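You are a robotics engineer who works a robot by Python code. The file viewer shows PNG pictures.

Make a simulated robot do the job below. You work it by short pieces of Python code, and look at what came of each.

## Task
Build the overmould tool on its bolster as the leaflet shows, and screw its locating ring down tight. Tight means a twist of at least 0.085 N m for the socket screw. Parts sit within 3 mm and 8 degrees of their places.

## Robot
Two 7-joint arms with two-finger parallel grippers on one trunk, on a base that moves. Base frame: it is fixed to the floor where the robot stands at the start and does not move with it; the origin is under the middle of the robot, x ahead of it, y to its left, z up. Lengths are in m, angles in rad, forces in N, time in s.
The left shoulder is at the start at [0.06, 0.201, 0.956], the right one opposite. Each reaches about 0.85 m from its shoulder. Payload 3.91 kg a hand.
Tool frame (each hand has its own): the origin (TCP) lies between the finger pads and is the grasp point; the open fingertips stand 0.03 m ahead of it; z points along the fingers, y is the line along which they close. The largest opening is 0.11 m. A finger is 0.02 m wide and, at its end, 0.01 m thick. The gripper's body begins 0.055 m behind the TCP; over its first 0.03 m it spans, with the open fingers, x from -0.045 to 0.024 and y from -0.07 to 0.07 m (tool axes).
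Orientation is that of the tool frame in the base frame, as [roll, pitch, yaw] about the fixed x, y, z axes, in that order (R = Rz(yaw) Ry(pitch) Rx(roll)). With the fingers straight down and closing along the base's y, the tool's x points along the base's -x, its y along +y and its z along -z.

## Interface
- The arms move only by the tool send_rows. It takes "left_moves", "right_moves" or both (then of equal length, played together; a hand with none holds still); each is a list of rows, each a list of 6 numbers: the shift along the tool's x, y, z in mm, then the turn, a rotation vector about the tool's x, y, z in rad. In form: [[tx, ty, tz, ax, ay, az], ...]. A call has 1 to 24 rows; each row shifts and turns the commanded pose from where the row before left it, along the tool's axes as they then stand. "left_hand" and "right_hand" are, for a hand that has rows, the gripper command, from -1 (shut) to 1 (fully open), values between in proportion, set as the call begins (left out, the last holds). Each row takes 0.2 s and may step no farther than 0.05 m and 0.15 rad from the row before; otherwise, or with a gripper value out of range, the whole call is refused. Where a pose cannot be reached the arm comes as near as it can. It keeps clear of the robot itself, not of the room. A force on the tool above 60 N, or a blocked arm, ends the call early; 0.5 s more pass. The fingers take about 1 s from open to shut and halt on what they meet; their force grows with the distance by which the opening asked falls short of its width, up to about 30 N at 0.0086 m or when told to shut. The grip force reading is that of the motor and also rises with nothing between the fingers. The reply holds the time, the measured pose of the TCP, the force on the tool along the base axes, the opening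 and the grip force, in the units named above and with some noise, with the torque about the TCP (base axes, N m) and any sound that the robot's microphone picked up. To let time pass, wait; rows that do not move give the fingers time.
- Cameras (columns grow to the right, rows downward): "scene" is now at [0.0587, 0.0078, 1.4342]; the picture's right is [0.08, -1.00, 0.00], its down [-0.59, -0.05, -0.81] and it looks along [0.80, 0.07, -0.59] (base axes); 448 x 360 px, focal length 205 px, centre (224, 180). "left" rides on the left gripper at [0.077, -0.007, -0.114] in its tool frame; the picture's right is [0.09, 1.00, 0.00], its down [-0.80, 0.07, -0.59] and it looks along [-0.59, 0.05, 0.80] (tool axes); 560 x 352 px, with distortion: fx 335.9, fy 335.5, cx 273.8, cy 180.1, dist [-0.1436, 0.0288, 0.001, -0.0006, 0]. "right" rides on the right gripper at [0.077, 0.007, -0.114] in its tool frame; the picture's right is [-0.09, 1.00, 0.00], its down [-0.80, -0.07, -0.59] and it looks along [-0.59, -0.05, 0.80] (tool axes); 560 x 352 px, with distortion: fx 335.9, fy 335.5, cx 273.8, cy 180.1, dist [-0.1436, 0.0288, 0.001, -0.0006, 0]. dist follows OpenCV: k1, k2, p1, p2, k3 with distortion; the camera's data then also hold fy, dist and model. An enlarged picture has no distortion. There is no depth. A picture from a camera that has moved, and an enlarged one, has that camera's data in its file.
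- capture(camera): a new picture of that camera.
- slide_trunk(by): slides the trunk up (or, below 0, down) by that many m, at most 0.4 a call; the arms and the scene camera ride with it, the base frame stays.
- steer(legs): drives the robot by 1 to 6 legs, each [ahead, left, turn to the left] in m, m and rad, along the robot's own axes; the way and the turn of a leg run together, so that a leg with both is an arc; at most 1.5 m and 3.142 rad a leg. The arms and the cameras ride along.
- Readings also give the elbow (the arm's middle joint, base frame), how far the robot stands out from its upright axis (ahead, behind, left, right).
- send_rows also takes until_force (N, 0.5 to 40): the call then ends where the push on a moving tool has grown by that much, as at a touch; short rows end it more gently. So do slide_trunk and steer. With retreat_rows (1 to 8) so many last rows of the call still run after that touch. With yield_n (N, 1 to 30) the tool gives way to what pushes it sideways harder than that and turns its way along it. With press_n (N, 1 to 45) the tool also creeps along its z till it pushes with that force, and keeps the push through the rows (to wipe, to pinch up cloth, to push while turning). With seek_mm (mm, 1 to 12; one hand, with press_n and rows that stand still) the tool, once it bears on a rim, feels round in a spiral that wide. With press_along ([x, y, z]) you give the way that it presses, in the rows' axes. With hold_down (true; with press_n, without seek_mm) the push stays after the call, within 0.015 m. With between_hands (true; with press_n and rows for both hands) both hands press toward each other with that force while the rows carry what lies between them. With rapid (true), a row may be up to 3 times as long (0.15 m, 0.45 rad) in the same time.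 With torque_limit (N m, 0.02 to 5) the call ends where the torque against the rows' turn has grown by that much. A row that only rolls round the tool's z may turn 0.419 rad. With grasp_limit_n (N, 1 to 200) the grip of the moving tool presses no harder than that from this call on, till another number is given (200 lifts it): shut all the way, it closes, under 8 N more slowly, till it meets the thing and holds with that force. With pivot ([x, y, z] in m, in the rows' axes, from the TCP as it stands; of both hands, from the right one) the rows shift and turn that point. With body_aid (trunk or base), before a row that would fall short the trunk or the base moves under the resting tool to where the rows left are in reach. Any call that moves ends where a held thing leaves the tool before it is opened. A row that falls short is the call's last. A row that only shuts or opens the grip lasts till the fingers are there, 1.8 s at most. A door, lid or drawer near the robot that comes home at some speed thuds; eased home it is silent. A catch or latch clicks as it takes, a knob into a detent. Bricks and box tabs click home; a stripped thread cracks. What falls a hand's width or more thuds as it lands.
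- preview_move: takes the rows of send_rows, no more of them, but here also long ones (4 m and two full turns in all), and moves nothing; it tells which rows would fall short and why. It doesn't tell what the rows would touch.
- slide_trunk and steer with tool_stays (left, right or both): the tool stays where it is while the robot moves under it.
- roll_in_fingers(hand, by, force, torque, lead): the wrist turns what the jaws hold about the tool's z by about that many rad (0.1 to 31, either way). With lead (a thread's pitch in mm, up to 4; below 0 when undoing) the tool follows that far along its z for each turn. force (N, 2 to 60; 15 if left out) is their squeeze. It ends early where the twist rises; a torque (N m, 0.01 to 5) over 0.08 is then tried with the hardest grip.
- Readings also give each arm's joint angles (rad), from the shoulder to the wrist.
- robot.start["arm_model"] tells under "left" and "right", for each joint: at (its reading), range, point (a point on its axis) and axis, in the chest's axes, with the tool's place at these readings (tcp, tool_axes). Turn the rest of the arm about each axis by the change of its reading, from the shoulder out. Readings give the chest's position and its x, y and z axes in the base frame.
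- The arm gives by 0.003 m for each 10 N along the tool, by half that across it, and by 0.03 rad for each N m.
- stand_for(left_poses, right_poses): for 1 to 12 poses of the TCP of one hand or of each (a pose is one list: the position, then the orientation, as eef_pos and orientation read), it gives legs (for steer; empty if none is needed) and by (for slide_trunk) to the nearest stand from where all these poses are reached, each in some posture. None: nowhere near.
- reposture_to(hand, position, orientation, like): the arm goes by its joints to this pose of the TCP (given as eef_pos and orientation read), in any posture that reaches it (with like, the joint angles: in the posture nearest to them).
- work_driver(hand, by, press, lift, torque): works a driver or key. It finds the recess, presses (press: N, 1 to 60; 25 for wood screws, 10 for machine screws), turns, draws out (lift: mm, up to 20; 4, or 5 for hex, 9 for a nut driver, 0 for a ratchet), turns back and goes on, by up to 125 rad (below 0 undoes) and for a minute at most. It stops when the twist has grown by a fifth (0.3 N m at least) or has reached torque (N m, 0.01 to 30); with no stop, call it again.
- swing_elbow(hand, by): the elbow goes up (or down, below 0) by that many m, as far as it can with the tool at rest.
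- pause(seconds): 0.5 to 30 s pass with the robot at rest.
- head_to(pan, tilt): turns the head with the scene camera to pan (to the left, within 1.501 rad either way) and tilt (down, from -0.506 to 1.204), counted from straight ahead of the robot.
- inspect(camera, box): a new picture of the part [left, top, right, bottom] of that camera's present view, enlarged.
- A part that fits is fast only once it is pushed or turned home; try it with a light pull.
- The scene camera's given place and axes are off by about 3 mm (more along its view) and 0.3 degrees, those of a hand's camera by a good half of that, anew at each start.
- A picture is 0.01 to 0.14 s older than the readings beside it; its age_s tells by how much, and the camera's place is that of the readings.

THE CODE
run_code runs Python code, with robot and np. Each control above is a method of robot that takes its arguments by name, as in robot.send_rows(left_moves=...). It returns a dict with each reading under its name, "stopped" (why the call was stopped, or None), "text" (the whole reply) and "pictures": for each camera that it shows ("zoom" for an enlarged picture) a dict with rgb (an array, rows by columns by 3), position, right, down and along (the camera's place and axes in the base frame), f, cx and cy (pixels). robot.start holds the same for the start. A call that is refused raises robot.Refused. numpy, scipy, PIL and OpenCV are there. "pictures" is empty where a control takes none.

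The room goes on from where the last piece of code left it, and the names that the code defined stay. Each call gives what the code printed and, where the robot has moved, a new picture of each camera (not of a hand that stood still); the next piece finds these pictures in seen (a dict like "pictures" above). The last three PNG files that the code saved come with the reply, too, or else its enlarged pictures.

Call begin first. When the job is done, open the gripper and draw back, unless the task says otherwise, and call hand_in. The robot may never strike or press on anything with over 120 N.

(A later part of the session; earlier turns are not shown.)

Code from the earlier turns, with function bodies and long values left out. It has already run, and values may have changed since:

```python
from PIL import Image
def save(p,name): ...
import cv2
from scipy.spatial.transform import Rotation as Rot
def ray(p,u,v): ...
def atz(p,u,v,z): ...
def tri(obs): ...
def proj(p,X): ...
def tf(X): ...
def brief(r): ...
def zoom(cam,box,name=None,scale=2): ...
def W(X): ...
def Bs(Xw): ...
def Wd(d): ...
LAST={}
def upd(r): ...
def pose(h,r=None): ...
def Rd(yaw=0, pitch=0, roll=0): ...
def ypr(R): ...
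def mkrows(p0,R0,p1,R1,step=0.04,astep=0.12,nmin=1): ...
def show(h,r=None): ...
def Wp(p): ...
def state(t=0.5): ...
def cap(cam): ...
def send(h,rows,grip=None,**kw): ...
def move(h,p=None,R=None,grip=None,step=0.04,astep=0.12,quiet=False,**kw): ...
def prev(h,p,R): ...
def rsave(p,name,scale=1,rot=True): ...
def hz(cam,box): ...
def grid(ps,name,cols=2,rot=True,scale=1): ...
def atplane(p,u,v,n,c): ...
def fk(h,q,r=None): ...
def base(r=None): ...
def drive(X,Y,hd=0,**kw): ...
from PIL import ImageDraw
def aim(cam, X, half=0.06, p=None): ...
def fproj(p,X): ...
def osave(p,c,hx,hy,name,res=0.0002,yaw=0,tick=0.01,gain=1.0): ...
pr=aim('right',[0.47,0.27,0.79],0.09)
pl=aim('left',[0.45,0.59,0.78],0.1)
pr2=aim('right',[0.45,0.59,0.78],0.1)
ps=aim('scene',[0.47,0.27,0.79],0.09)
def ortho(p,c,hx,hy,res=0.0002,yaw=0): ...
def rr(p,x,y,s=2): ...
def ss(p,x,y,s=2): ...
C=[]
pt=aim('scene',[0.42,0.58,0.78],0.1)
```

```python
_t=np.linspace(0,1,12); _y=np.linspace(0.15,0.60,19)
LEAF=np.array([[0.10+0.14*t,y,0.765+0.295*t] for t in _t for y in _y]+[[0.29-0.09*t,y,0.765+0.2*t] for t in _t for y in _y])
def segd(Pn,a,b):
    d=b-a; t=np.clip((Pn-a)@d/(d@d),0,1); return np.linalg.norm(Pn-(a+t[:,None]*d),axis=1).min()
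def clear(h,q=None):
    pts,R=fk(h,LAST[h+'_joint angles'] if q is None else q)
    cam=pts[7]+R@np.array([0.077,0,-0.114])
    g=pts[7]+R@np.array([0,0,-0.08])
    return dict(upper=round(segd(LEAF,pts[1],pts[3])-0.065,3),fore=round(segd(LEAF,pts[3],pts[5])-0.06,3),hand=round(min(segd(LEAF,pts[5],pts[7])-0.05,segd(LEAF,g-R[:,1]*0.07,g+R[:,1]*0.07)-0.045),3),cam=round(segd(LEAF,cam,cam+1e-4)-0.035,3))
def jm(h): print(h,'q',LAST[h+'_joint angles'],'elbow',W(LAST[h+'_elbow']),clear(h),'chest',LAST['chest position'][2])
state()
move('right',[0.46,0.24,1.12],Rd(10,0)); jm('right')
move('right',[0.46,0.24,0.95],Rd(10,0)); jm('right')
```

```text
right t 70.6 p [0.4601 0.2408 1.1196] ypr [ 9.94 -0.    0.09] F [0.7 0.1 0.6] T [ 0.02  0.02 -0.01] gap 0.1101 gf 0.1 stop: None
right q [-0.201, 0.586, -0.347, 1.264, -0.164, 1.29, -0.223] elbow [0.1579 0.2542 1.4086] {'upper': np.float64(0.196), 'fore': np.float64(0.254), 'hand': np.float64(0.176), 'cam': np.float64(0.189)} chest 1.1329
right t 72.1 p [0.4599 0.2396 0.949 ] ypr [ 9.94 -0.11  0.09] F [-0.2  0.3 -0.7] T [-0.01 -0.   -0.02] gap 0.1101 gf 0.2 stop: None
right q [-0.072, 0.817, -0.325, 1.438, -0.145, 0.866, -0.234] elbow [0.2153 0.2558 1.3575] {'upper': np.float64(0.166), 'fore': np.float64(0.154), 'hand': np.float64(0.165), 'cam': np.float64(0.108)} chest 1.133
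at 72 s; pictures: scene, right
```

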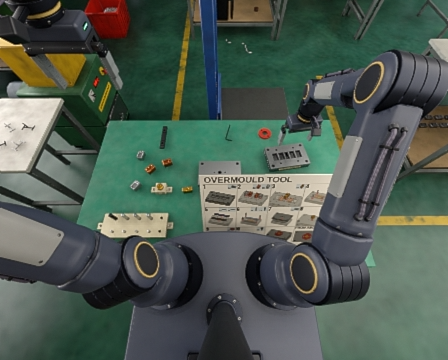

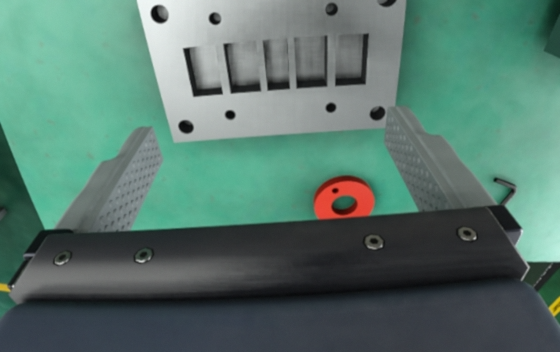

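```python
move('right',[0.43,0.24,0.95],Rd(10,0)); jm('right')
for i in range(4):
    r=state(); p=cap('right'); pp,R=pose('right')
    print(pp,ypr(R),p['position'],p['along'],R.T@(p['position']-pp),R.T@p['along'])
for i in range(3):
    p=cap('right'); print(p['position'],p['along'])
pz=aim('right',[0.463,0.236,0.81],0.075)
osave(pz,[0.463,0.236,0.81],0.07,0.10,'a.png',yaw=10.3)
```

```text
right t 72.8 p [0.4303 0.2391 0.9503] ypr [ 9.94 -0.    0.09] F [-0.5  0.1  0.6] T [ 0.   -0.01  0.  ] gap 0.1101 gf 0.1 stop: None
right q [-0.089, 0.75, -0.339, 1.569, -0.161, 0.801, -0.223] elbow [0.2048 0.2488 1.3749] {'upper': np.float64(0.176), 'fore': np.float64(0.141), 'hand': np.float64(0.136), 'cam': np.float64(0.079)} chest 1.1329
[0.4301 0.2391 0.9505] [ 9.9355 -0.      0.0913] [0.354  0.2326 1.0661] [ 0.591   0.0516 -0.8049] [ 0.0761  0.0069 -0.1156] [-0.5911 -0.0525  0.8048]
[0.4301 0.2392 0.9505] [ 9.9355 -0.      0.0913] [0.354  0.2327 1.0661] [ 0.591   0.0516 -0.8049] [ 0.0761  0.0069 -0.1156] [-0.5911 -0.0525  0.8048]
[0.4301 0.2392 0.9505] [ 9.9355 -0.      0.0913] [0.354  0.2327 1.0661] [ 0.591   0.0516 -0.8049] [ 0.0761  0.0069 -0.1156] [-0.591  -0.0524  0.8048]
[0.4301 0.2392 0.9505] [ 9.9355 -0.      0.0913] [0.354  0.2327 1.0661] [ 0.591   0.0516 -0.8049] [ 0.0761  0.0069 -0.1156] [-0.591  -0.0524  0.8048]
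[0.354  0.2327 1.0661] [ 0.591   0.0516 -0.8049]
[0.354  0.2327 1.0661] [ 0.591   0.0516 -0.8049]
[0.354  0.2327 1.0661] [ 0.591   0.0516 -0.8049]
at 75 s; pictures: scene, right, a.png
```

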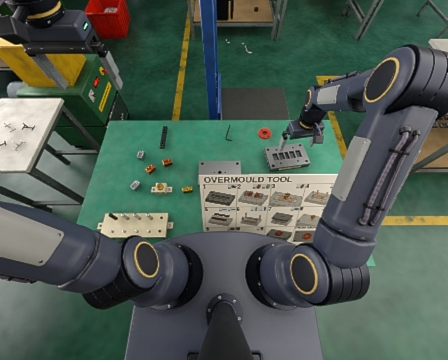

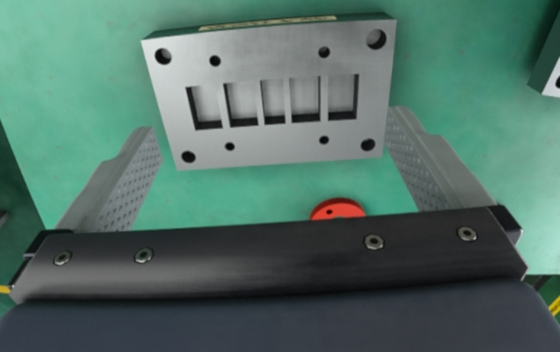

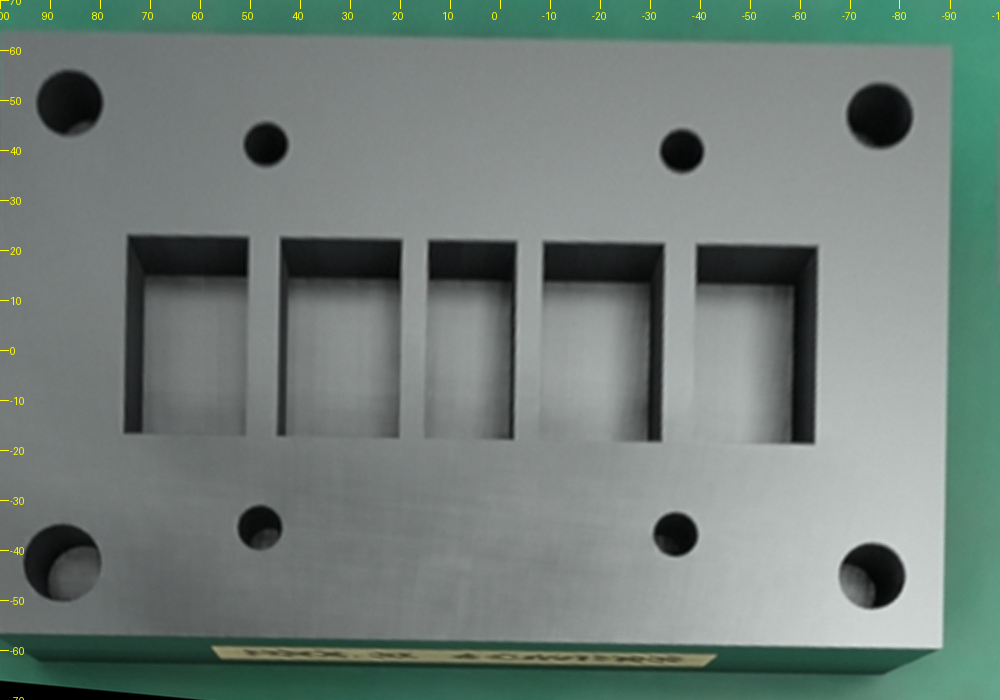

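```python
from scipy.ndimage import map_coordinates, gaussian_filter, gaussian_filter1d
from scipy.optimize import least_squares
def samp(p,Pw,img=None):
    g=p['rgb'].astype(float).mean(2) if img is None else img
    uv=fproj(p,Pw.reshape(-1,3))-0.5
    return map_coordinates(g,[uv[:,1],uv[:,0]],order=1,cval=np.nan).reshape(Pw.shape[:-1])
def fitcircle(p,c,r,sign=1,w=0.003,img=None,arc=(0,360),fixr=False,iters=3):
    c=np.array(c,float); th=np.radians(np.linspace(arc[0],arc[1],90,endpoint=False)); U=np.stack([np.cos(th),np.sin(th),0*th],1)
    for it in range(iters):
        rs=r+np.linspace(-w,w,81)
        v=samp(p,c+U[:,None,:]*rs[None,:,None],img)
        g=np.nan_to_num(gaussian_filter1d(v,2,axis=1,order=1)); g=np.abs(g) if sign==0 else g*sign
        k=np.clip(g.argmax(1),1,79); i=np.arange(len(th)); a,b,cc=g[i,k-1],g[i,k],g[i,k+1]
        dk=np.clip(0.5*(a-cc)/np.where(np.abs(a-2*b+cc)<1e-9,-1e-9,a-2*b+cc),-1,1)
        re=rs[k]+dk*(rs[1]-rs[0]); ok=b>0.35*np.percentile(b,85)
        if ok.sum()<10: return None
        E=(c+U*re[:,None])[ok,:2]
        f=lambda x:(np.linalg.norm(E-x[:2],axis=1)-(r if fixr else x[2]))*1000
        s=least_squares(f,[c[0],c[1],r],loss='cauchy',f_scale=0.15 if it else 0.4,x_scale=1e-3)
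        c[:2]=s.x[:2]; r=r if fixr else s.x[2]; w=max(w*0.55,0.0008)
    res=f(s.x); return c,r,float((np.abs(res)<0.2).sum()/len(th))
def Rz(d): return Rot.from_euler('z',d,degrees=True).as_matrix()
BC=np.array([0.4645,0.2415,0.81]); BY=9.5
HL=np.array([[46,81],[46,-81],[-46,81],[-46,-81],[38.5,41.5],[38.5,-41.5],[-38.5,41.5],[-38.5,-41.5]])/1000
HR=[.0066,.0066,.0077,.0066,.0044,.0044,.0044,.0044]
def bl(x,y,z=0): return BC+Rz(BY)@np.array([x,y,z])
VIEWS=[]
def view(h,tag):
    state(); pp,R=pose(h)
    p=cap(h); z=[aim(h,bl(0,s*0.055),0.062,p) for s in (1,-1)]
    VIEWS.append(dict(h=h,tag=tag,p=pp,R=R,full=p,z=z,base=base()))
view('right','a')
for k,(x,y) in enumerate(HL):
    print(fitcircle(VIEWS[0]['z'][0 if y>0 else 1],bl(x,y),HR[k]))
for pos,R in [([0.45,0.24,0.90],Rd(10,0)),([0.45,0.20,0.95],Rd(55,0)),([0.46,0.19,0.95],Rd(100,0)),([0.45,0.27,0.95],Rd(-35,0)),([0.47,0.28,0.95],Rd(-80,0)),([0.50,0.24,0.95],Rd(10,-20)),([0.42,0.24,1.08],Rd(10,-10))]:
    move('right',pos,R); jm('right'); view('right','a')
grid([v['full'] for v in VIEWS],'a.png',3)
```

```text
(array([0.4962, 0.3295, 0.81  ]), np.float64(0.006591894855968482), 0.9666666666666667)
(array([0.5226, 0.1696, 0.81  ]), np.float64(0.0065912074720385384), 0.9)
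(array([0.4055, 0.3145, 0.81  ]), np.float64(0.00776441134357415), 0.8333333333333334)
(array([0.4318, 0.1547, 0.81  ]), np.float64(0.006624582414163293), 1.0)
(array([0.495 , 0.2894, 0.81  ]), np.float64(0.00435456217818372), 0.9333333333333333)
(array([0.5086, 0.2073, 0.81  ]), np.float64(0.004363125956467329), 0.9111111111111111)
(array([0.4195, 0.2769, 0.81  ]), np.float64(0.004449023858057773), 1.0)
(array([0.433 , 0.1948, 0.81  ]), np.float64(0.00443153239422128), 1.0)
right t 76.2 p [0.4507 0.2395 0.9008] ypr [ 9.94 -0.    0.09] F [-0.6 -0.8  0.4] T [ 0.02 -0.04  0.01] gap 0.1101 gf 0.0 stop: None
right q [-0.033, 0.894, -0.316, 1.48, -0.145, 0.74, -0.234] elbow [0.2395 0.2525 1.3365] {'upper': np.float64(0.153), 'fore': np.float64(0.125), 'hand': np.float64(0.151), 'cam': np.float64(0.107)} chest 1.133
right t 78.6 p [0.4497 0.2003 0.9506] ypr [55.38 -0.52 -0.03] F [0.6 0.4 0.1] T [-0.   -0.04 -0.01] gap 0.1101 gf 0.0 stop: None
right q [0.126, 0.763, -0.124, 1.452, -0.342, 0.881, -0.97] elbow [0.2077 0.2049 1.3532] {'upper': np.float64(0.169), 'fore': np.float64(0.145), 'hand': np.float64(0.11), 'cam': np.float64(0.131)} chest 1.1329
right t 80.8 p [0.4608 0.1907 0.9478] ypr [100.07   0.29  -0.55] F [ 0.  -0.1  0.6] T [-0.03 -0.   -0.02] gap 0.1101 gf 0.1 stop: None
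right q [0.265, 0.782, 0.065, 1.398, -0.482, 0.932, -1.686] elbow [0.2065 0.1731 1.3376] {'upper': np.float64(0.165), 'fore': np.float64(0.144), 'hand': np.float64(0.108), 'cam': np.float64(0.2)} chest 1.1329
right t 85.7 p [0.4492 0.2705 0.9517] ypr [-34.81  -0.23  -0.55] F [0.  0.4 0.2] T [-0.02  0.01 -0.01] gap 0.1101 gf 0.2 stop: None
right q [-0.262, 0.845, -0.517, 1.499, 0.033, 0.84, 0.487] elbow [0.219  0.3012 1.368 ] {'upper': np.float64(0.168), 'fore': np.float64(0.153), 'hand': np.float64(0.128), 'cam': np.float64(0.113)} chest 1.1321
right t 88.2 p [0.4699 0.2798 0.9495] ypr [-80.25  -0.     0.21] F [ 1.2  0.5 -0.1] T [-0.02  0.04  0.01] gap 0.1101 gf 0.1 stop: None
right q [-0.354, 0.944, -0.686, 1.421, 0.25, 0.881, 1.157] elbow [0.2343 0.3335 1.3526] {'upper': np.float64(0.16), 'fore': np.float64(0.159), 'hand': np.float64(0.119), 'cam': np.float64(0.182)} chest 1.1321
right t 92.0 p [0.5001 0.239  0.9486] ypr [ 10.16 -19.88  -0.03] F [-0.1  0.5 -0.1] T [ 0.   -0.01  0.03] gap 0.1101 gf 0.0 stop: None
right q [-0.04, 1.138, -0.342, 0.838, -0.133, 1.485, -0.244] elbow [0.2838 0.2798 1.2711] {'upper': np.float64(0.108), 'fore': np.float64(0.149), 'hand': np.float64(0.218), 'cam': np.float64(0.193)} chest 1.1321
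right t 93.7 p [0.4196 0.2413 1.0811] ypr [  9.48 -10.08  -0.03] F [ 0.2 -0.5  0.2] T [ 0.01 -0.03 -0.01] gap 0.1101 gf 0.0 stop: None
right q [-0.222, 0.623, -0.396, 1.361, -0.173, 1.333, -0.209] elbow [0.1675 0.2649 1.4087] {'upper': np.float64(0.194), 'fore': np.float64(0.232), 'hand': np.float64(0.132), 'cam': np.float64(0.159)} chest 1.136
at 94 s; pictures: scene, right, a.png
```

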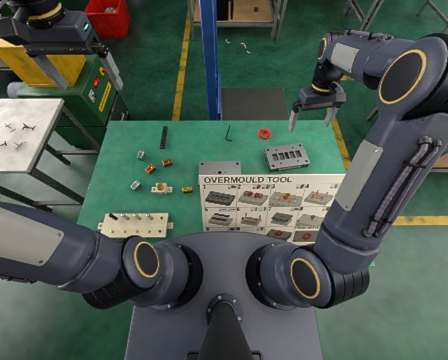

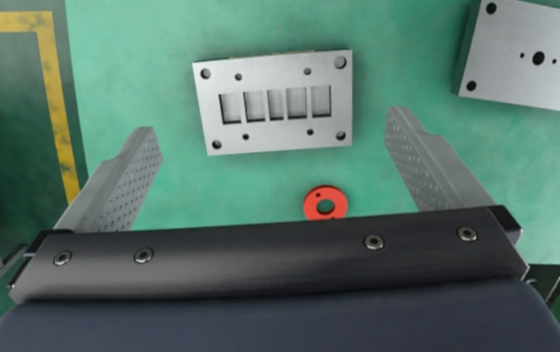

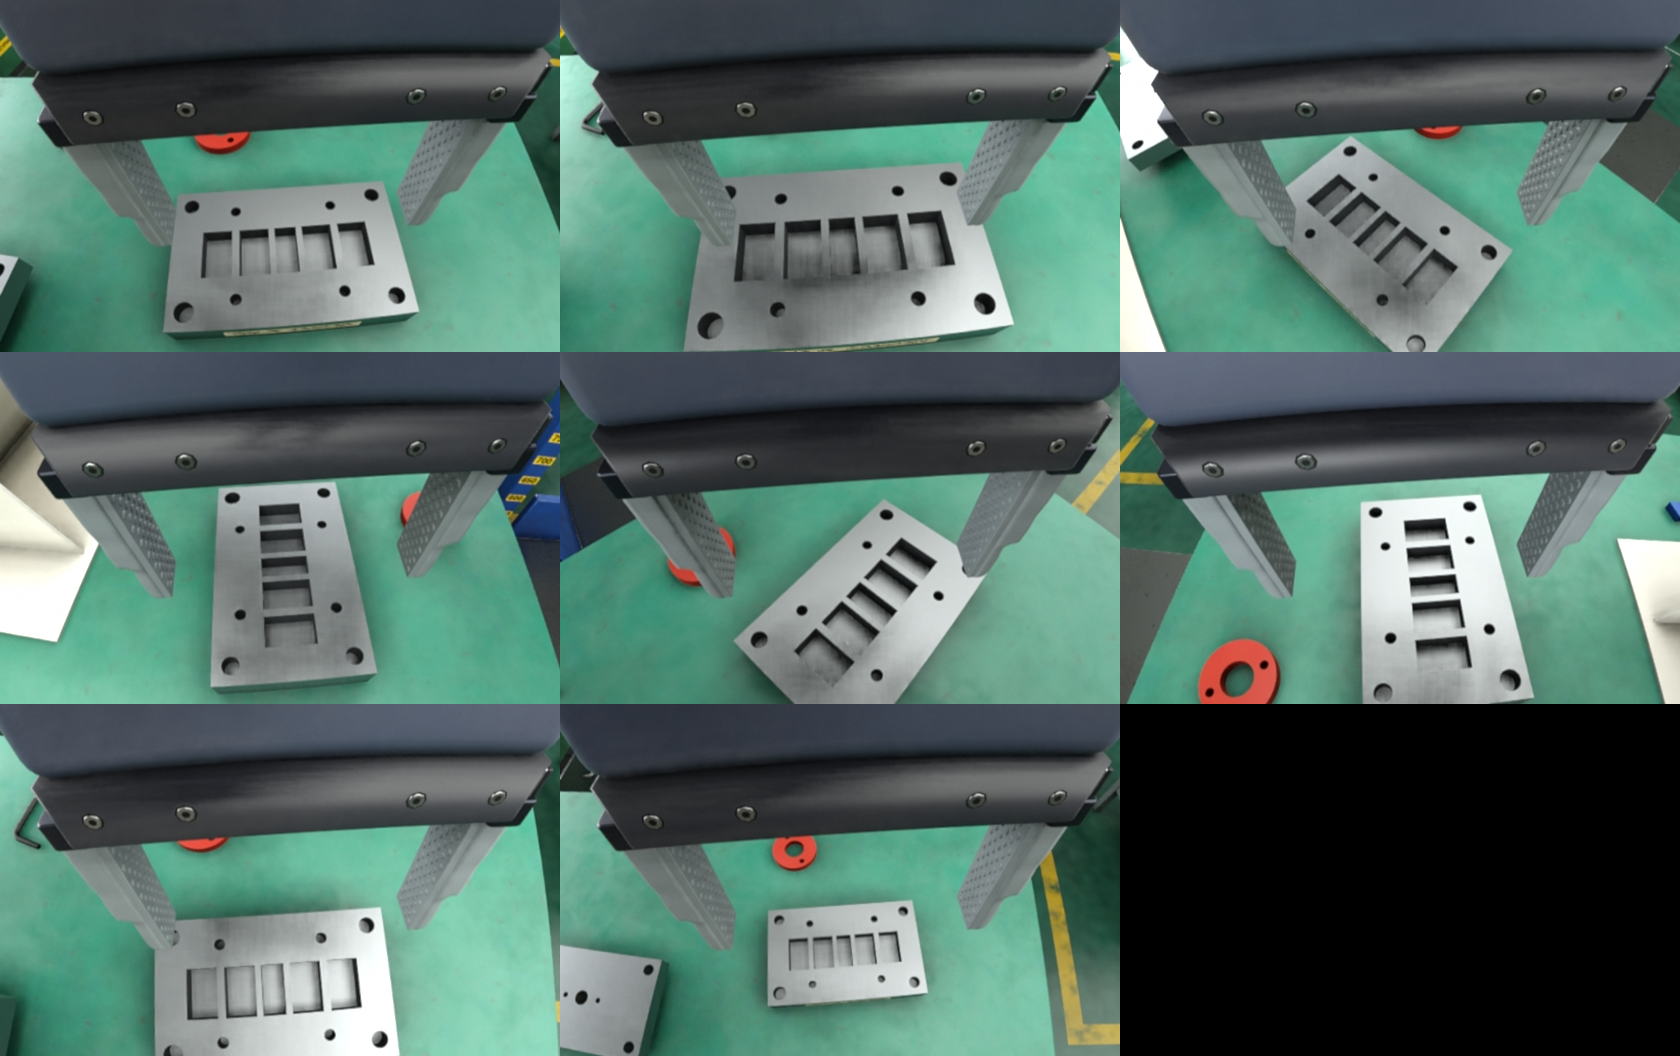

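```python
def coarse(p,c,r,w=0.008,sign=1,img=None):
    # best place for a ring edge of radius r near c
    g=np.arange(-w,w+1e-9,0.0005); th=np.linspace(0,2*np.pi,24,endpoint=False); U=np.stack([np.cos(th),np.sin(th),0*th],1)
    D=np.stack(np.meshgrid(g,g,[0],indexing='ij'),-1).reshape(-1,3)+np.array(c)
    s=samp(p,D[:,None]+U*(r+0.0008),img)-samp(p,D[:,None]+U*(r-0.0008),img)
    s=np.nan_to_num(np.abs(s) if sign==0 else s*sign).mean(1)
    return D[s.argmax()]
def holes_obs(v):
    obs=[]
    for k,(x,y) in enumerate(HL):
        p=v['z'][0 if y>0 else 1]
        c=coarse(p,bl(x,y),HR[k]); f=fitcircle(p,c,HR[k],w=0.0015)
        if f and f[2]>0.65 and abs(f[1]-HR[k])<0.0005:
            d=f[0]-p['position']; obs.append((k,p['position'],d/np.linalg.norm(d),f[1]))
    return obs
for v in VIEWS: v['obs']=holes_obs(v); print([o[0] for o in v['obs']])
def ba(views,prior=True):
    def un(x): return x[:3],Rot.from_rotvec(x[3:6]).as_matrix(),x[6],x[7:].reshape(8,2)
    def f(x):
        dt,dR,z,Hh=un(x); res=[]
        for v in views:
            R=v['R']
            for k,o,d,_ in v['obs']:
                o2=o+R@dt; d2=R@dR@R.T@d
                X=o2+d2*(z-o2[2])/d2[2]; res+=list((X[:2]-Hh[k])*1000)
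        if prior: res+=list(x[:3]/0.002*0.3)+list(x[3:6]/0.004*0.3)
        return np.array(res)
    x0=np.r_[np.zeros(6),0.81,np.array([bl(*h)[:2] for h in HL]).ravel()]
    s=least_squares(f,x0,x_scale=1e-3); return s,un(s.x),f(s.x)
s,(dt,dR,z,Hh),res=ba(VIEWS)
print(dt*1000,np.degrees(s.x[3:6]),z,res[:-6].std()); print(Hh)
i=0
for v in VIEWS:
    n=len(v['obs'])*2; e=res[i:i+n].reshape(-1,2); print(np.round(e.mean(0),2),np.round(e.std(0),2)); i+=n
print(np.sqrt(np.diag(np.linalg.inv(s.jac.T@s.jac)))[:7]*res.std()*1000)
```

```text
[0, 1, 2, 3, 4, 5, 6, 7]
[1, 2, 3, 4, 5, 6, 7]
[0, 1, 4, 5, 6, 7]
[]
[0, 1, 4, 5, 6, 7]
[2, 3]
[1, 3, 4, 5, 6, 7]
[0, 1, 2, 3, 4, 5, 6, 7]
[1.1192 3.0016 3.8013] [ 0.0983 -0.1362  0.2928] 0.8291434460722575 0.4747494393335674
[[0.4831 0.3223]
 [0.5067 0.1766]
 [0.4013 0.3093]
 [0.4244 0.1638]
 [0.4821 0.2857]
 [0.4941 0.211 ]
 [0.4133 0.2746]
 [0.4252 0.2   ]]
[-0.45  0.27] [0.33 0.17]
[ 0.88 -0.2 ] [0.2  0.26]
[-0.45  0.1 ] [0.18 0.09]
code28:35: RuntimeWarning: Mean of empty slice.
  n=len(v['obs'])*2; e=res[i:i+n].reshape(-1,2); print(np.round(e.mean(0),2),np.round(e.std(0),2)); i+=n
numpy/_core/_methods.py:136: RuntimeWarning: invalid value encountered in divide
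  ret = um.true_divide(
numpy/_core/_methods.py:222: RuntimeWarning: Degrees of freedom <= 0 for slice
  ret = _var(a, axis=axis, dtype=dtype, out=out, ddof=ddof,
numpy/_core/_methods.py:180: RuntimeWarning: invalid value encountered in divide
  arrmean = um.true_divide(arrmean, div, out=arrmean,
numpy/_core/_methods.py:211: RuntimeWarning: invalid value encountered in divide
  ret = um.true_divide(
[nan nan] [nan nan]
[-0.51 -0.41] [0.08 0.15]
[0.82 1.  ] [0.12 0.01]
[-0.08 -0.09] [0.14 0.15]
[ 0.25 -0.05] [0.32 0.2 ]
[0.6066 0.3713 1.5402 2.3413 1.2727 4.3116 0.6913]
at 94 s; pictures: none, as the robot has not moved
```

```python
def fitframe(Hh,z):
    global BC,BY,HL
    c=Hh.mean(0); A=HL-HL.mean(0); Bm=Hh-c
    BY=np.degrees(np.arctan2((A[:,0]*Bm[:,1]-A[:,1]*Bm[:,0]).sum(),(A*Bm).sum())); BC=np.r_[c,z]
    return (Bm@Rz(BY)[:2,:2])
HL=fitframe(Hh,z); HR=[r*0.91 for r in [.0066,.0066,.0077,.0066,.0044,.0044,.0044,.0044]]
for v in VIEWS: v['obs']=holes_obs(v); print([o[0] for o in v['obs']])
s,(dt,dR,z,Hh),res=ba(VIEWS)
print(dt*1000,np.degrees(s.x[3:6]),z,res[:-6].std()); print(fitframe(Hh,z)*1000,BC,BY)
i=0
for v in VIEWS:
    n=len(v['obs'])*2; e=res[i:i+n].reshape(-1,2); print(np.round(e.mean(0),2),np.round(e.std(0),2),np.round([o[3]*2000 for o in v['obs']],2)); i+=n
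print(np.sqrt(np.diag(np.linalg.inv(s.jac.T@s.jac)))[:7]*res.std()*1000)
```

```text
[0, 1, 2, 3, 4, 5, 6, 7]
[1, 2, 3, 4, 5, 6, 7]
[0, 1, 3, 4, 5, 6, 7]
[0, 1, 2, 3, 4, 5, 6, 7]
[0, 1, 4, 5, 6, 7]
[0, 1, 2, 3, 4, 5, 6, 7]
[1, 3, 4, 5, 6, 7]
[0, 1, 2, 3, 4, 5, 6, 7]
[0.6445 2.7349 3.687 ] [-0.2581 -0.123   0.9069] 0.8292941181937955 0.5581761076334253
[[ 41.6479  73.8449]
 [ 41.7465 -73.7379]
 [-41.6039  73.7315]
 [-41.6751 -73.6004]
 [ 34.8199  37.7809]
 [ 34.7854 -37.8958]
 [-34.8608  37.7424]
 [-34.8599 -37.8656]] [0.454  0.2434 0.8293] 8.406206404237892
[-0.47  0.01] [0.22 0.1 ] [12.2  12.2  14.37 12.26  8.06  8.07  8.23  8.2 ]
[ 0.93 -0.53] [0.11 0.25] [12.12 14.34 12.24  8.06  8.02  8.3   8.22]
[-0.48 -0.03] [0.15 0.07] [12.05 12.2  12.29  8.05  8.09  8.2   8.28]
[-0.4   0.57] [0.21 0.22] [12.12 12.33 14.18 12.33  8.1   8.18  8.14  8.1 ]
[-0.7  -0.79] [0.08 0.18] [12.2  12.08  8.03  8.08  8.14  8.07]
[0.84 0.79] [0.12 0.2 ] [12.24 12.04 14.22 11.99  8.06  8.07  8.03  8.04]
[ 0.02 -0.08] [0.06 0.07] [12.2  12.23  8.19  8.09  8.21  8.18]
[ 0.15 -0.22] [0.2  0.11] [12.17 12.18 14.28 12.21  8.15  8.08  8.2   8.16]
[0.6471 0.402  1.7615 2.3226 1.4389 4.4686 0.7926]
at 94 s; pictures: none, as the robot has not moved
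```

```python
HL=np.array([[41.7,73.75],[41.7,-73.75],[-41.7,73.75],[-41.7,-73.75],[34.83,37.82],[34.83,-37.82],[-34.83,37.82],[-34.83,-37.82]])/1000
def pnp(v):
    R=v['R']; o=v['obs'][0][1]
    def f(x):
        dR=Rot.from_rotvec(x[3:]).as_matrix(); res=[]
        for k,o,d,_ in v['obs']:
            o2=o+R@x[:3]; d2=R@dR@R.T@d
            X=o2+d2*(BC[2]-o2[2])/d2[2]; res+=list((X[:2]-bl(*HL[k])[:2])*1000)
        return np.array(res)
    s=least_squares(f,np.zeros(6),x_scale=1e-3); return s.x,f(s.x).std()
for v in VIEWS:
    x,e=pnp(v); cam=v['R'].T@(v['full']['position']-v['p'])
    tcp=x[:3]+np.cross(x[3:],-cam)
    print(np.round(ypr(v['R'])),'dcam',np.round(x[:3]*1000,2),'rot',np.round(np.degrees(x[3:]),2),'dtcp',np.round(tcp*1000,2),round(e,3),cam*1000)
v=VIEWS[0]
```

```text
[10. -0.  0.] dcam [-1.74  3.71  3.19] rot [-0.03  0.31  0.96] dtcp [-1.    2.49  3.61] 0.051 [  76.102     6.8779 -115.4892]
[10. -0.  0.] dcam [0.21 4.53 2.31] rot [0.02 0.36 0.98] dtcp [1.01 3.2  2.78] 0.043 [  75.7249    5.5875 -113.6912]
[55. -0. -0.] dcam [-0.85  2.04  2.7 ] rot [-0.31  0.2   0.86] dtcp [-0.34  1.49  3.02] 0.047 [  77.0182    7.8732 -112.8763]
[100.   0.  -1.] dcam [0.17 3.41 3.72] rot [-0.08  0.07  1.02] dtcp [0.44 2.21 3.82] 0.045 [  75.8676    7.2491 -115.1792]
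[-35.  -0.  -0.] dcam [-0.75  5.19  2.86] rot [0.08 0.22 0.89] dtcp [-0.24  3.83  3.14] 0.051 [  77.1238    5.6251 -113.4217]
[-80.  -0.   0.] dcam [-0.18  2.89  2.73] rot [-0.02  0.01  0.92] dtcp [-0.04  1.69  2.75] 0.053 [  77.0262    7.112  -113.0752]
[ 10. -20.  -0.] dcam [0.35 1.91 3.2 ] rot [-0.47 -0.03  0.89] dtcp [0.41 1.65 3.22] 0.052 [  77.3641    7.599  -115.5564]
[ 10. -10.  -0.] dcam [-3.89  3.8   2.06] rot [-0.17  0.6   1.02] dtcp [-2.58  2.77  2.88] 0.055 [  77.1289    6.3039 -115.1558]
at 94 s; pictures: none, as the robot has not moved
```

```python
def campose(h,v=None):
    # camera pose from the bolster's holes (true, in the frame in which BC/BY hold)
    if v is None:
        pp,R=pose(h); p=cap(h); v=dict(h=h,p=pp,R=R,full=p,z=[aim(h,bl(0,s*0.05),0.058,p) for s in (1,-1)])
        v['obs']=holes_obs(v)
    x,e=pnp(v); R=v['R']; dR=R@Rot.from_rotvec(x[3:]).as_matrix()@R.T
    o=v['full']['position']+R@x[:3]; Rc=dR@np.array([v['full'][k] for k in ('right','down','along')]).T
    return o,Rc,e,v
move('right',[0.44,0.24,0.935],Rd(9,0)); state()
LOG=[]
def logit(tag):
    o,Rc,e,v=campose('right'); pts,Rf=fk('right',LAST['right_joint angles'])
    LOG.append((o,Rc,v['p'],v['R'],v['full']['position'],np.array([v['full'][k] for k in ('right','down','along')]).T,pts[7]))
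    o0,Rc0,p0,R0,c0,Rr0,f0=LOG[0]; arm=Rc0.T@(p0-o0)
    print(tag,'true',np.round((o+Rc@arm-p0)*1000,2),np.round(np.degrees(Rot.from_matrix(Rc@Rc0.T).as_rotvec()),2),'| read',np.round((v['p']-p0)*1000,2),np.round(np.degrees(Rot.from_matrix(v['R']@R0.T).as_rotvec()),2),'| cam',np.round((LOG[-1][4]+LOG[-1][5]@Rr0.T@(p0-c0)-p0)*1000,2),'| fk',np.round((pts[7]-f0)*1000,1),len(v['obs']))
def step(h,d,rv=(0,0,0),n=1,grip=None,hold=0,**kw):
    # shift by d (work frame, m) and turn by rv (work frame, deg)
    p0,R0=pose(h); rows=mkrows(p0,R0,p0+np.array(d,float),Rot.from_rotvec(rv,degrees=True).as_matrix()@R0,nmin=n)
    return send(h,rows+[[0.]*6]*hold,grip,**kw)
logit('0')
for d in [(0,0,0),(1,0,0),(1,0,0),(1,0,0),(-1,0,0),(-1,0,0),(-1,0,0),(0,1,0),(0,1,0),(0,-1,0),(0,-1,0),(0,0,-5),(0,0,-10),(0,0,15)]:
    step('right',np.array(d)/1000); state(); logit(str(d))
```

```text
right t 95.4 p [0.4396 0.2407 0.935 ] ypr [ 9.36 -0.11  0.21] F [ 0.4 -0.2 -0.6] T [-0.   -0.02  0.02] gap 0.1101 gf 0.0 stop: None
0 true [ 0.02  0.01 -0.02] [-0. -0.  0.] | read [0. 0. 0.] [0. 0. 0.] | cam [ 0.02  0.01 -0.02] | fk [0. 0. 0.] 8
(0, 0, 0) true [ 0.01 -0.07  0.11] [ 0.02 -0.    0.  ] | read [ 2.2  -0.41  0.2 ] [0. 0. 0.] | cam [ 0.01 -0.    0.08] | fk [0. 0. 0.] 8
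(1, 0, 0) true [0.97 0.14 0.39] [0.01 0.03 0.01] | read [1.56 0.07 0.1 ] [0. 0. 0.] | cam [1.95 0.38 0.16] | fk [2.2 0.8 0.5] 8
(1, 0, 0) true [1.86 0.34 0.55] [-0.02 -0.04 -0.  ] | read [2.66 0.37 0.6 ] [-0.12 -0.02  0.06] | cam [ 1.73  0.2  -0.13] | fk [2.6 0.6 1.2] 8
(1, 0, 0) true [2.86 0.42 0.89] [0.01 0.01 0.  ] | read [3.12 0.14 0.6 ] [ 0.01 -0.06  0.  ] | cam [ 4.48  0.37 -0.47] | fk [3.3 0.6 1.2] 8
(-1, 0, 0) true [2.87 0.39 0.91] [0.01 0.01 0.  ] | read [3.06 0.06 0.6 ] [ 0.01 -0.06  0.  ] | cam [ 4.48  0.37 -0.47] | fk [3.3 0.6 1.2] 8
(-1, 0, 0) true [1.85 0.58 0.24] [-0.    0.01 -0.01] | read [2.96 0.26 0.3 ] [-0.07  0.05 -0.06] | cam [2.96 0.53 0.58] | fk [2.7 0.9 0.3] 8
(-1, 0, 0) true [0.83 0.75 0.53] [-0.01 -0.01 -0.  ] | read [ 1.46 -0.73  0.4 ] [-0.07  0.05 -0.06] | cam [1.1  1.59 0.97] | fk [1.9 1.4 1.3] 8
(0, 1, 0) true [0.82 0.79 0.46] [-0.03 -0.01 -0.  ] | read [ 1.46 -0.73  0.3 ] [-0.    0.    0.06] | cam [1.08 1.6  0.86] | fk [1.9 1.4 1.3] 8
(0, 1, 0) true [0.2  2.52 0.76] [-0.02 -0.03 -0.01] | read [0.47 2.28 0.4 ] [-0.12 -0.02  0.06] | cam [0.49 2.11 0.18] | fk [0.5 2.2 0.8] 8
(0, -1, 0) true [ 0.19  1.67 -0.01] [-0.   -0.01 -0.  ] | read [ 0.02  0.86 -0.1 ] [-0.12 -0.02  0.06] | cam [0.03 1.88 0.23] | fk [0.4 1.3 0.5] 8
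(0, -1, 0) true [0.18 0.74 0.46] [0.02 0.01 0.  ] | read [ 1.72 -0.05  0.4 ] [-0.12 -0.02  0.06] | cam [0.38 0.82 0.13] | fk [0.3 0.9 0.3] 8
(0, 0, -5) true [ 0.08  0.95 -4.3 ] [-0.    0.04 -0.01] | read [ 1.52 -0.15 -4.5 ] [-0.12 -0.02  0.06] | cam [-0.3   0.61 -5.24] | fk [ 0.4  0.4 -4.4] 8
(0, 0, -10) true [ -0.17   1.11 -14.51] [ 0.01 -0.04 -0.01] | read [  0.78   0.54 -14.9 ] [-0.12 -0.02  0.06] | cam [ -0.45   2.73 -14.7 ] | fk [  0.6   1.  -14.6] 8
(0, 0, 15) true [-0.14  0.9   0.32] [ 0.01  0.03 -0.01] | read [ 1.12  0.65 -0.1 ] [-0.11 -0.08 -0.11] | cam [ 0.4   1.4  -0.87] | fk [0.5 0.3 0.9] 8
at 109 s; pictures: scene, right, 222_zoom.png, 226_zoom.png, 227_zoom.png
```

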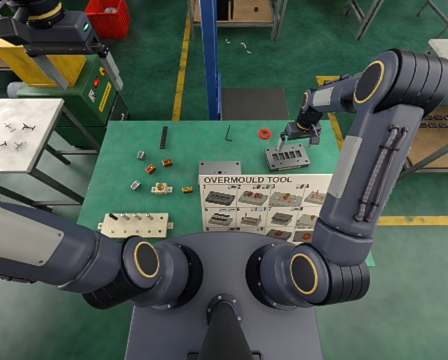

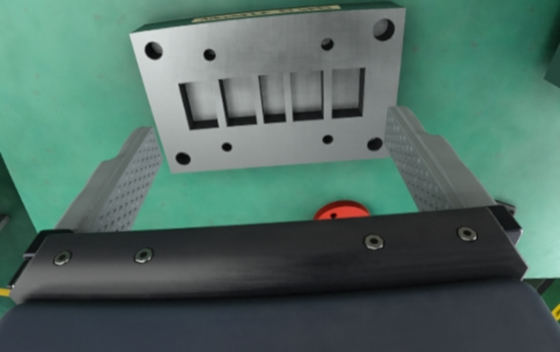

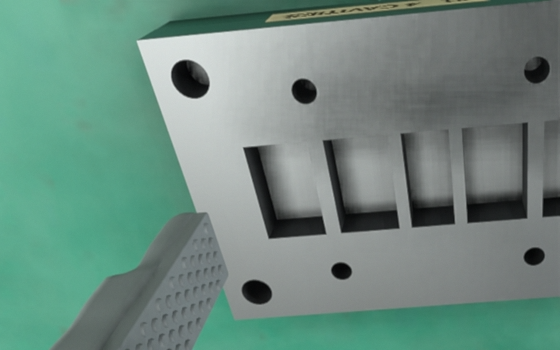

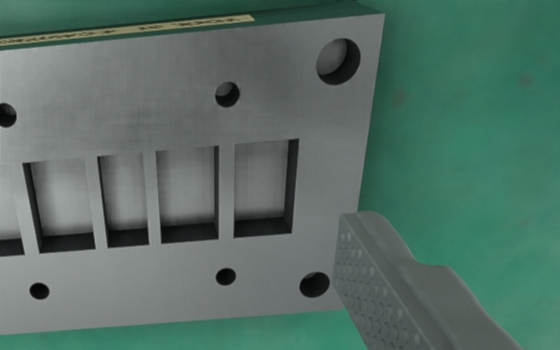

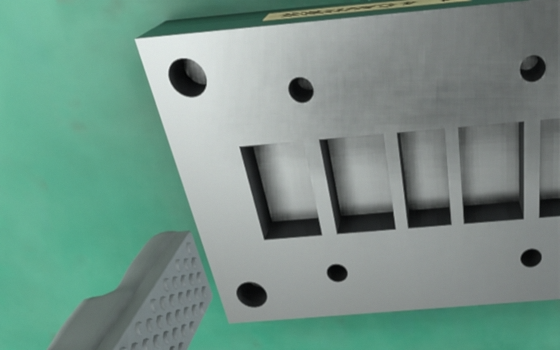

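```python
def ba2(views,scale=None):
    hs=sorted({v['h'] for v in views})
    def f(x):
        res=[]; c=x[:3]; yaw=x[3]; sc=x[4]
        for j,v in enumerate(views):
            m=x[5+6*hs.index(v['h']):][:6]; e=x[5+6*len(hs)+6*j:][:6]; R=v['R']
            dR=Rot.from_rotvec(e[3:]).as_matrix()@R@Rot.from_rotvec(m[3:]).as_matrix()@R.T
            for k,o,d,_ in v['obs']:
                o2=o+R@m[:3]+e[:3]; d2=dR@d; X=o2+d2*(c[2]-o2[2])/d2[2]
                res+=list((X[:2]-c[:2]-(Rz(np.degrees(yaw))@np.r_[HL[k]*sc,0])[:2])/0.00007)
            res+=list(e[:3]/0.0006)+list(e[3:]/0.002)
        for i in range(len(hs)):
            m=x[5+6*i:][:6]; res+=list(m[:3]/0.0018)+list(m[3:]/0.003)
        if scale: res.append((sc-scale)/1e-4)
        return np.array(res)
    x0=np.r_[BC,np.radians(BY),1,np.zeros(6*len(hs)+6*len(views))]
    s=least_squares(f,x0,x_scale=1e-3); sd=np.sqrt(np.diag(np.linalg.inv(s.jac.T@s.jac)))
    print('c',s.x[:3],sd[:3]*1000,'yaw',np.degrees(s.x[3]),np.degrees(sd[3]),'scale',s.x[4],sd[4],'cost',2*s.cost,len(s.fun)-len(x0))
    M={}
    for i,h in enumerate(hs):
        m=s.x[5+6*i:][:6]; M[h]=m; print(h,m[:3]*1000,np.degrees(m[3:]),'+-',sd[5+6*i:][:3]*1000,np.degrees(sd[8+6*i:][:3]))
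    return s.x,M
x,M=ba2(VIEWS)
def truepic(p,o,Rc):
    q=dict(p); 
    q['position']=o; q['right'],q['down'],q['along']=Rc.T; return q
o,Rc,e,v=campose('right')
for n,z_,s_ in zip('ab',v['z'],(1,-1)):
    osave(truepic(z_,o,Rc),bl(0,0.045*s_),0.06,0.05,n+'.png',res=0.0001,yaw=BY)
```

```text
c [0.4535 0.2429 0.831 ] [0.3342 0.3171 1.5421] yaw 9.35578609220163 0.16176935258871175 scale 1.0047523925466646 0.00400432305366493 cost 97.53601079581075 111
right [0.6125 1.6496 0.1938] [-0.063   0.1694 -0.0019] +- [0.5557 0.4485 1.443 ] [0.0509 0.0494 0.158 ]
at 109 s; pictures: a.png, b.png
```

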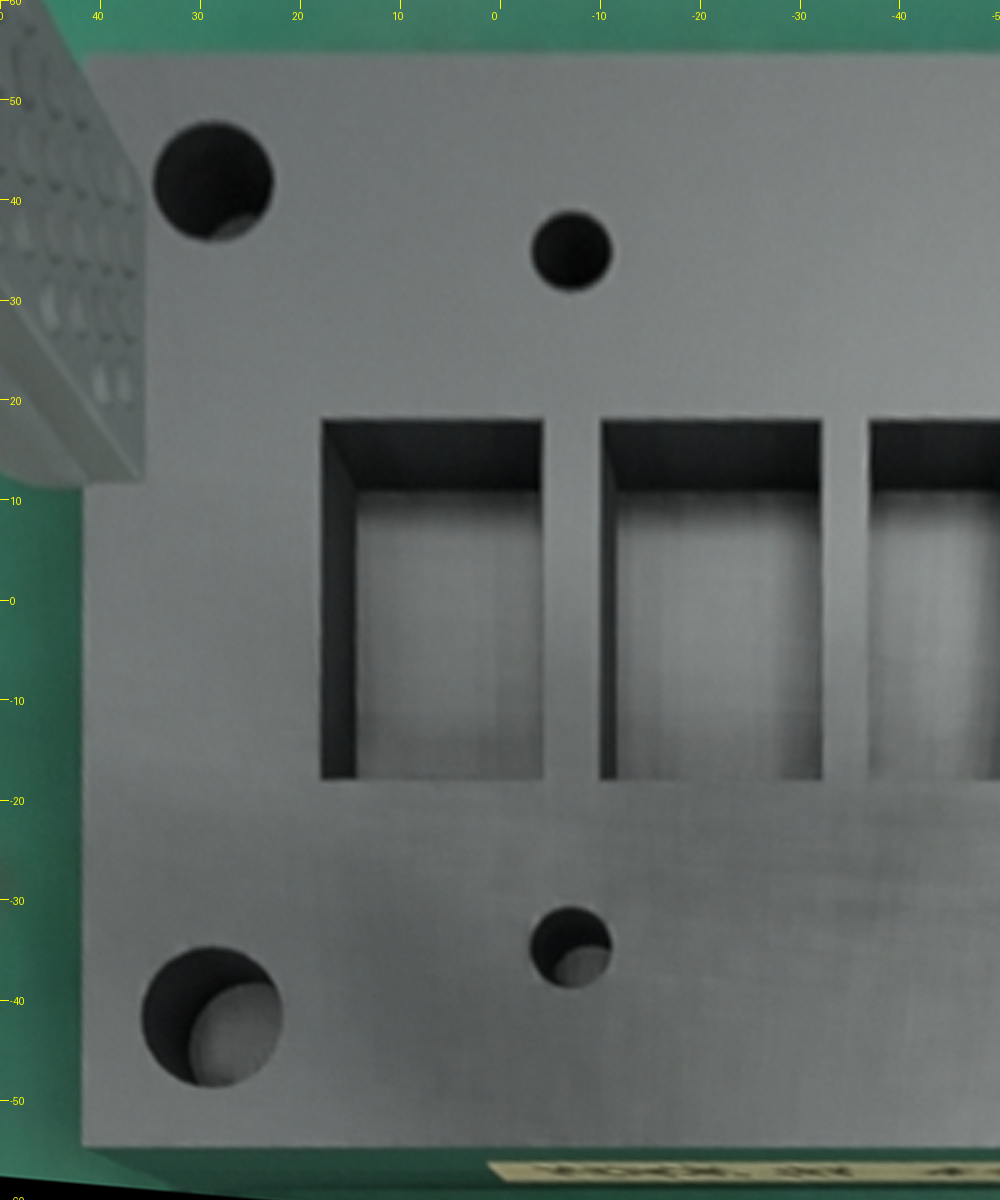

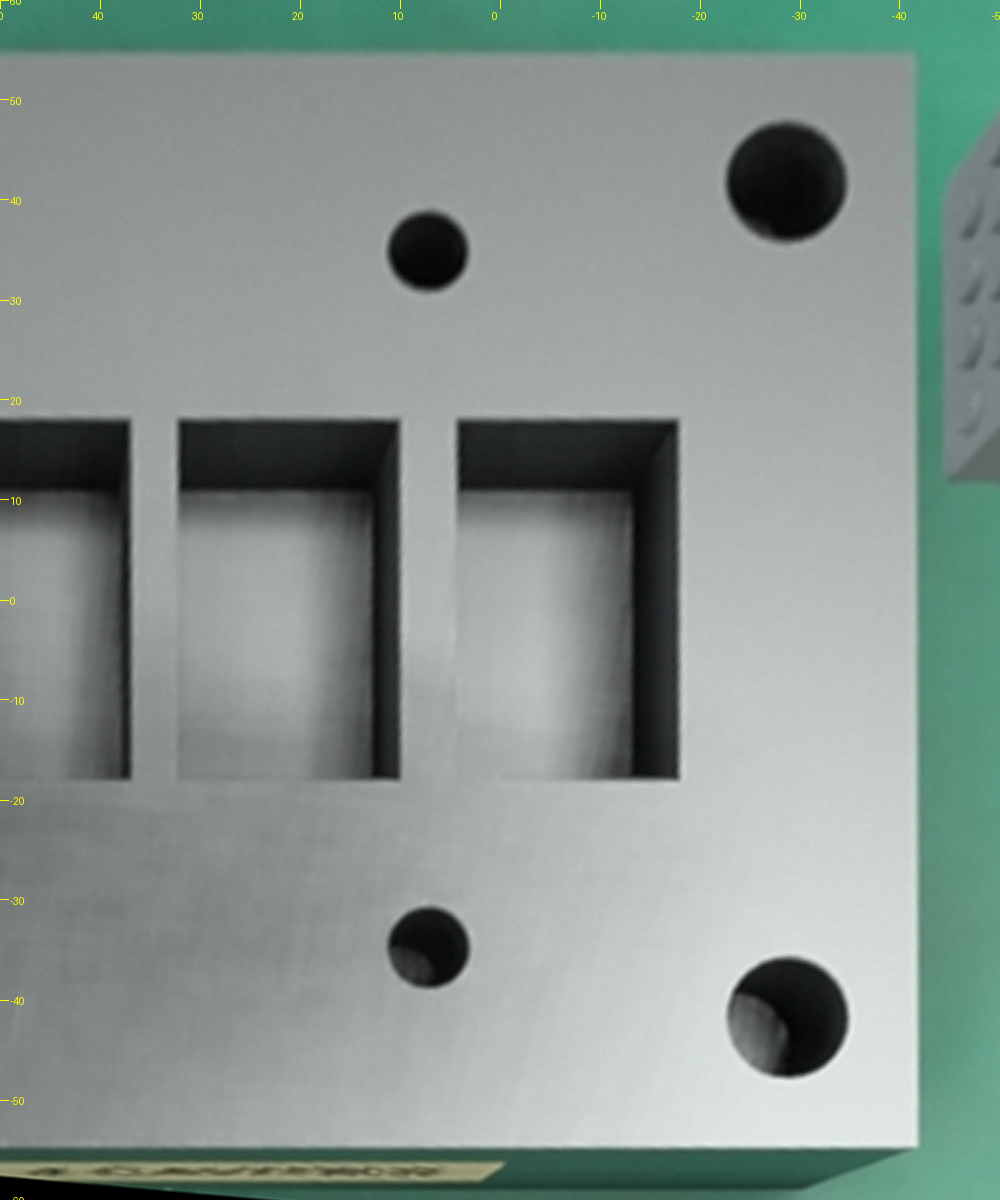

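```python
HL=np.array([[42,74],[42,-74],[-42,74],[-42,-74],[35,38],[35,-38],[-35,38],[-35,-38]])/1000
HR=[.00613,.00613,.00715,.00613,.0041,.0041,.0041,.0041]
x,M=ba2(VIEWS,scale=1); BC=x[:3].copy(); BY=np.degrees(x[3])
move('right',bl(0.037,0,0.06),Rd(BY,0),grip=-1); state(1.0)
move('right',bl(0.037,0,0.0365),Rd(BY,0)); 
pc=cap('right'); rsave(pc,'a.png',2)
r=send('right',[[0,0,0.5,0,0,0]]*24,until_force=2.5); show('right'); state(); show('right'); print(r['text'][:400])
```

```text
c [0.4538 0.243  0.8308] [0.3206 0.3156 1.4094] yaw 9.360770452731725 0.16191780052013277 scale 1.0000013023394434 9.996865142802028e-05 cost 25.651591724989327 112
right [0.4216 1.7752 0.3436] [-0.0425  0.1564 -0.0013] +- [0.3176 0.4428 1.4042] [0.0509 0.0493 0.1581]
right t 110.6 p [0.4893 0.2491 0.8909] ypr [9.42 0.06 0.03] F [-0.5 -0.7  0.3] T [ 0.   -0.03 -0.01] gap 0.0 gf 23.6 stop: None
right t 112.2 p [0.4903 0.2493 0.8676] ypr [9.42 0.06 0.03] F [-0.3  0.6  0.4] T [-0.    0.01  0.03] gap 0.0 gf 23.6 stop: None
right t 116.2 p [0.4913 0.2502 0.8603] ypr [9.42 0.06 0.03] F [0.1 1.4 0.4] T [ 0.01 -0.01 -0.01] gap 0.0 gf 23.7 stop: stopped in row 18 (right hand): the force on the tool changed by as much as was asked; the commanded pose now lies on the row's line, as far along as the tool got
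right t 116.7 p [0.4913 0.2502 0.8605] ypr [9.42 0.06 0.03] F [-0.8 -0.8 -0.3] T [-0.02  0.01  0.  ] gap 0.0 gf 23.4 stop: None
t: 116.2
left_eef_pos: [1.0811, 0.4321, 1.2973]
left_orientation: [-3.141, 0.006, 2.219]
left_force: [-0.5, 0.3, -1.4]
left_ft_torque: [0.02, -0.01, 0.03]
left_finger_gap: 0.1101
left_grasp_force: 0.0
left_joint angles: [0.337, 0.175, 0.562, 1.281, -0.445, 1.766, 0.147]
left_elbow: [0.9307, 0.7041, 1.4394]
right_eef_pos: [0.7282, -0.0253, 0.8603]
right_orientation: [3.141, 0.001, 2.384]
right_forc
at 117 s; pictures: scene, right, a.png
```

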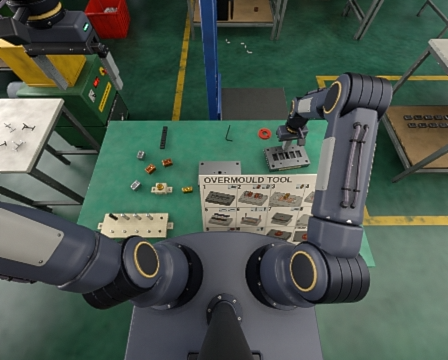

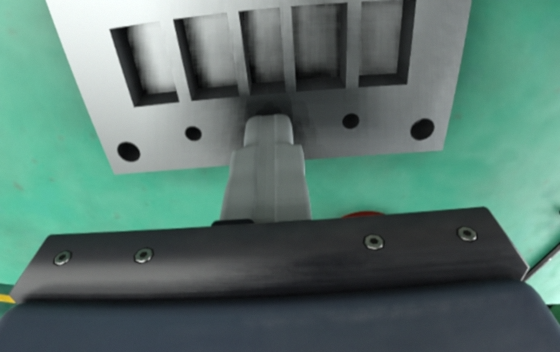

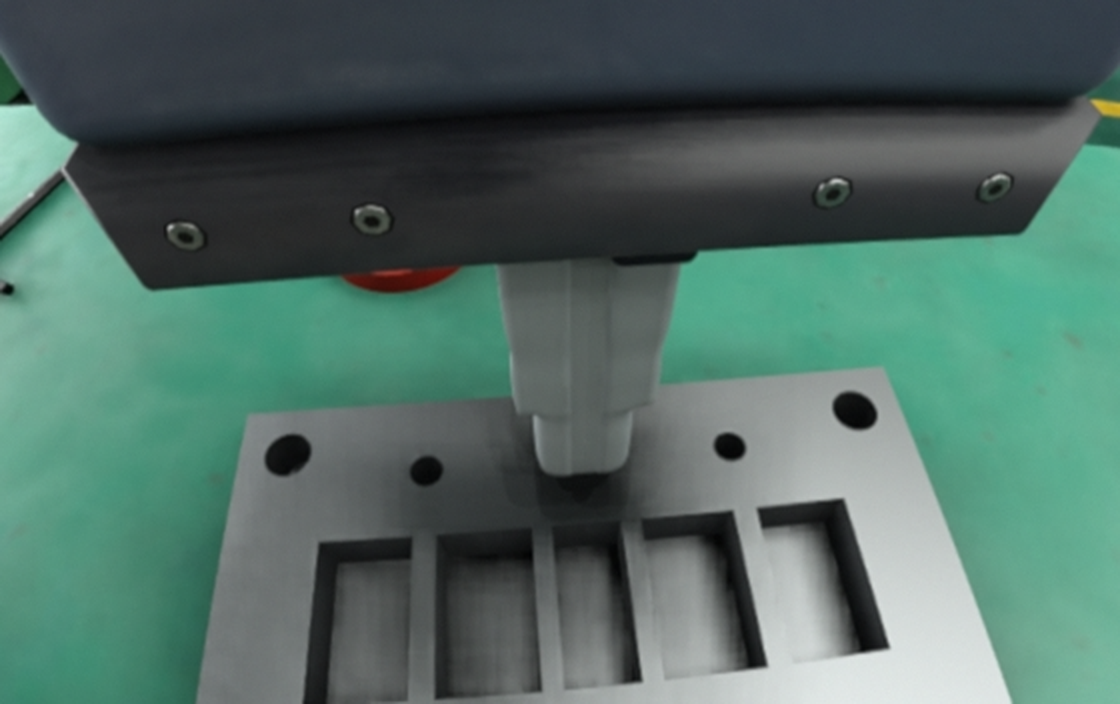

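```python
for i in range(4):
    step('right',[0,0,-0.0005],hold=4); show('right')
    if Wd(LAST['right_force'])[2]>5: break
pt_=aim('right',bl(0.027,0,0.003),0.02); rsave(pt_,'a.png',2)
o,Rc,e,v=campose('right'); print(o,e,len(v['obs']),v['R'].T@(o-v['p']))
print([k for k in LAST.keys()])
```

```text
right t 117.8 p [0.4913 0.2502 0.8602] ypr [9.42 0.06 0.03] F [ 0.2 -0.3  1. ] T [-0.01 -0.02 -0.04] gap 0.0 gf 23.9 stop: None
right t 118.9 p [0.4913 0.2502 0.8602] ypr [9.42 0.06 0.03] F [ 0.7 -1.2  3. ] T [-0.03  0.01  0.  ] gap 0.0 gf 23.5 stop: None
right t 120.0 p [0.4913 0.2502 0.8602] ypr [9.42 0.06 0.03] F [ 0.1 -0.4  4.6] T [-0.01  0.06  0.02] gap 0.0 gf 23.8 stop: None
right t 121.1 p [0.4913 0.2502 0.8602] ypr [9.42 0.06 0.03] F [ 0.2 -0.7  4.2] T [-0.04  0.05  0.01] gap 0.0 gf 23.0 stop: None
[0.414  0.2441 0.9738] 0.004344990040858333 4 [ 0.0771  0.0067 -0.1137]
['stopped', 'text', 't', 'left_eef_pos', 'left_orientation', 'left_force', 'left_mean force', 'left_ft_torque', 'left_finger_gap', 'left_grasp_force', 'left_joint angles', 'left_elbow', 'right_eef_pos', 'right_orientation', 'right_force', 'right_mean force', 'right_ft_torque', 'right_finger_gap', 'right_grasp_force', 'right_joint angles', 'right_elbow', "right joints allow a turn about the tool's z of", 'trunk travel left (down, up)', 'robot x, y, heading', 'stands out', 'chest position', 'chest axes', 'head pan, tilt', 'pictures']
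at 121 s; pictures: scene, a.png
```

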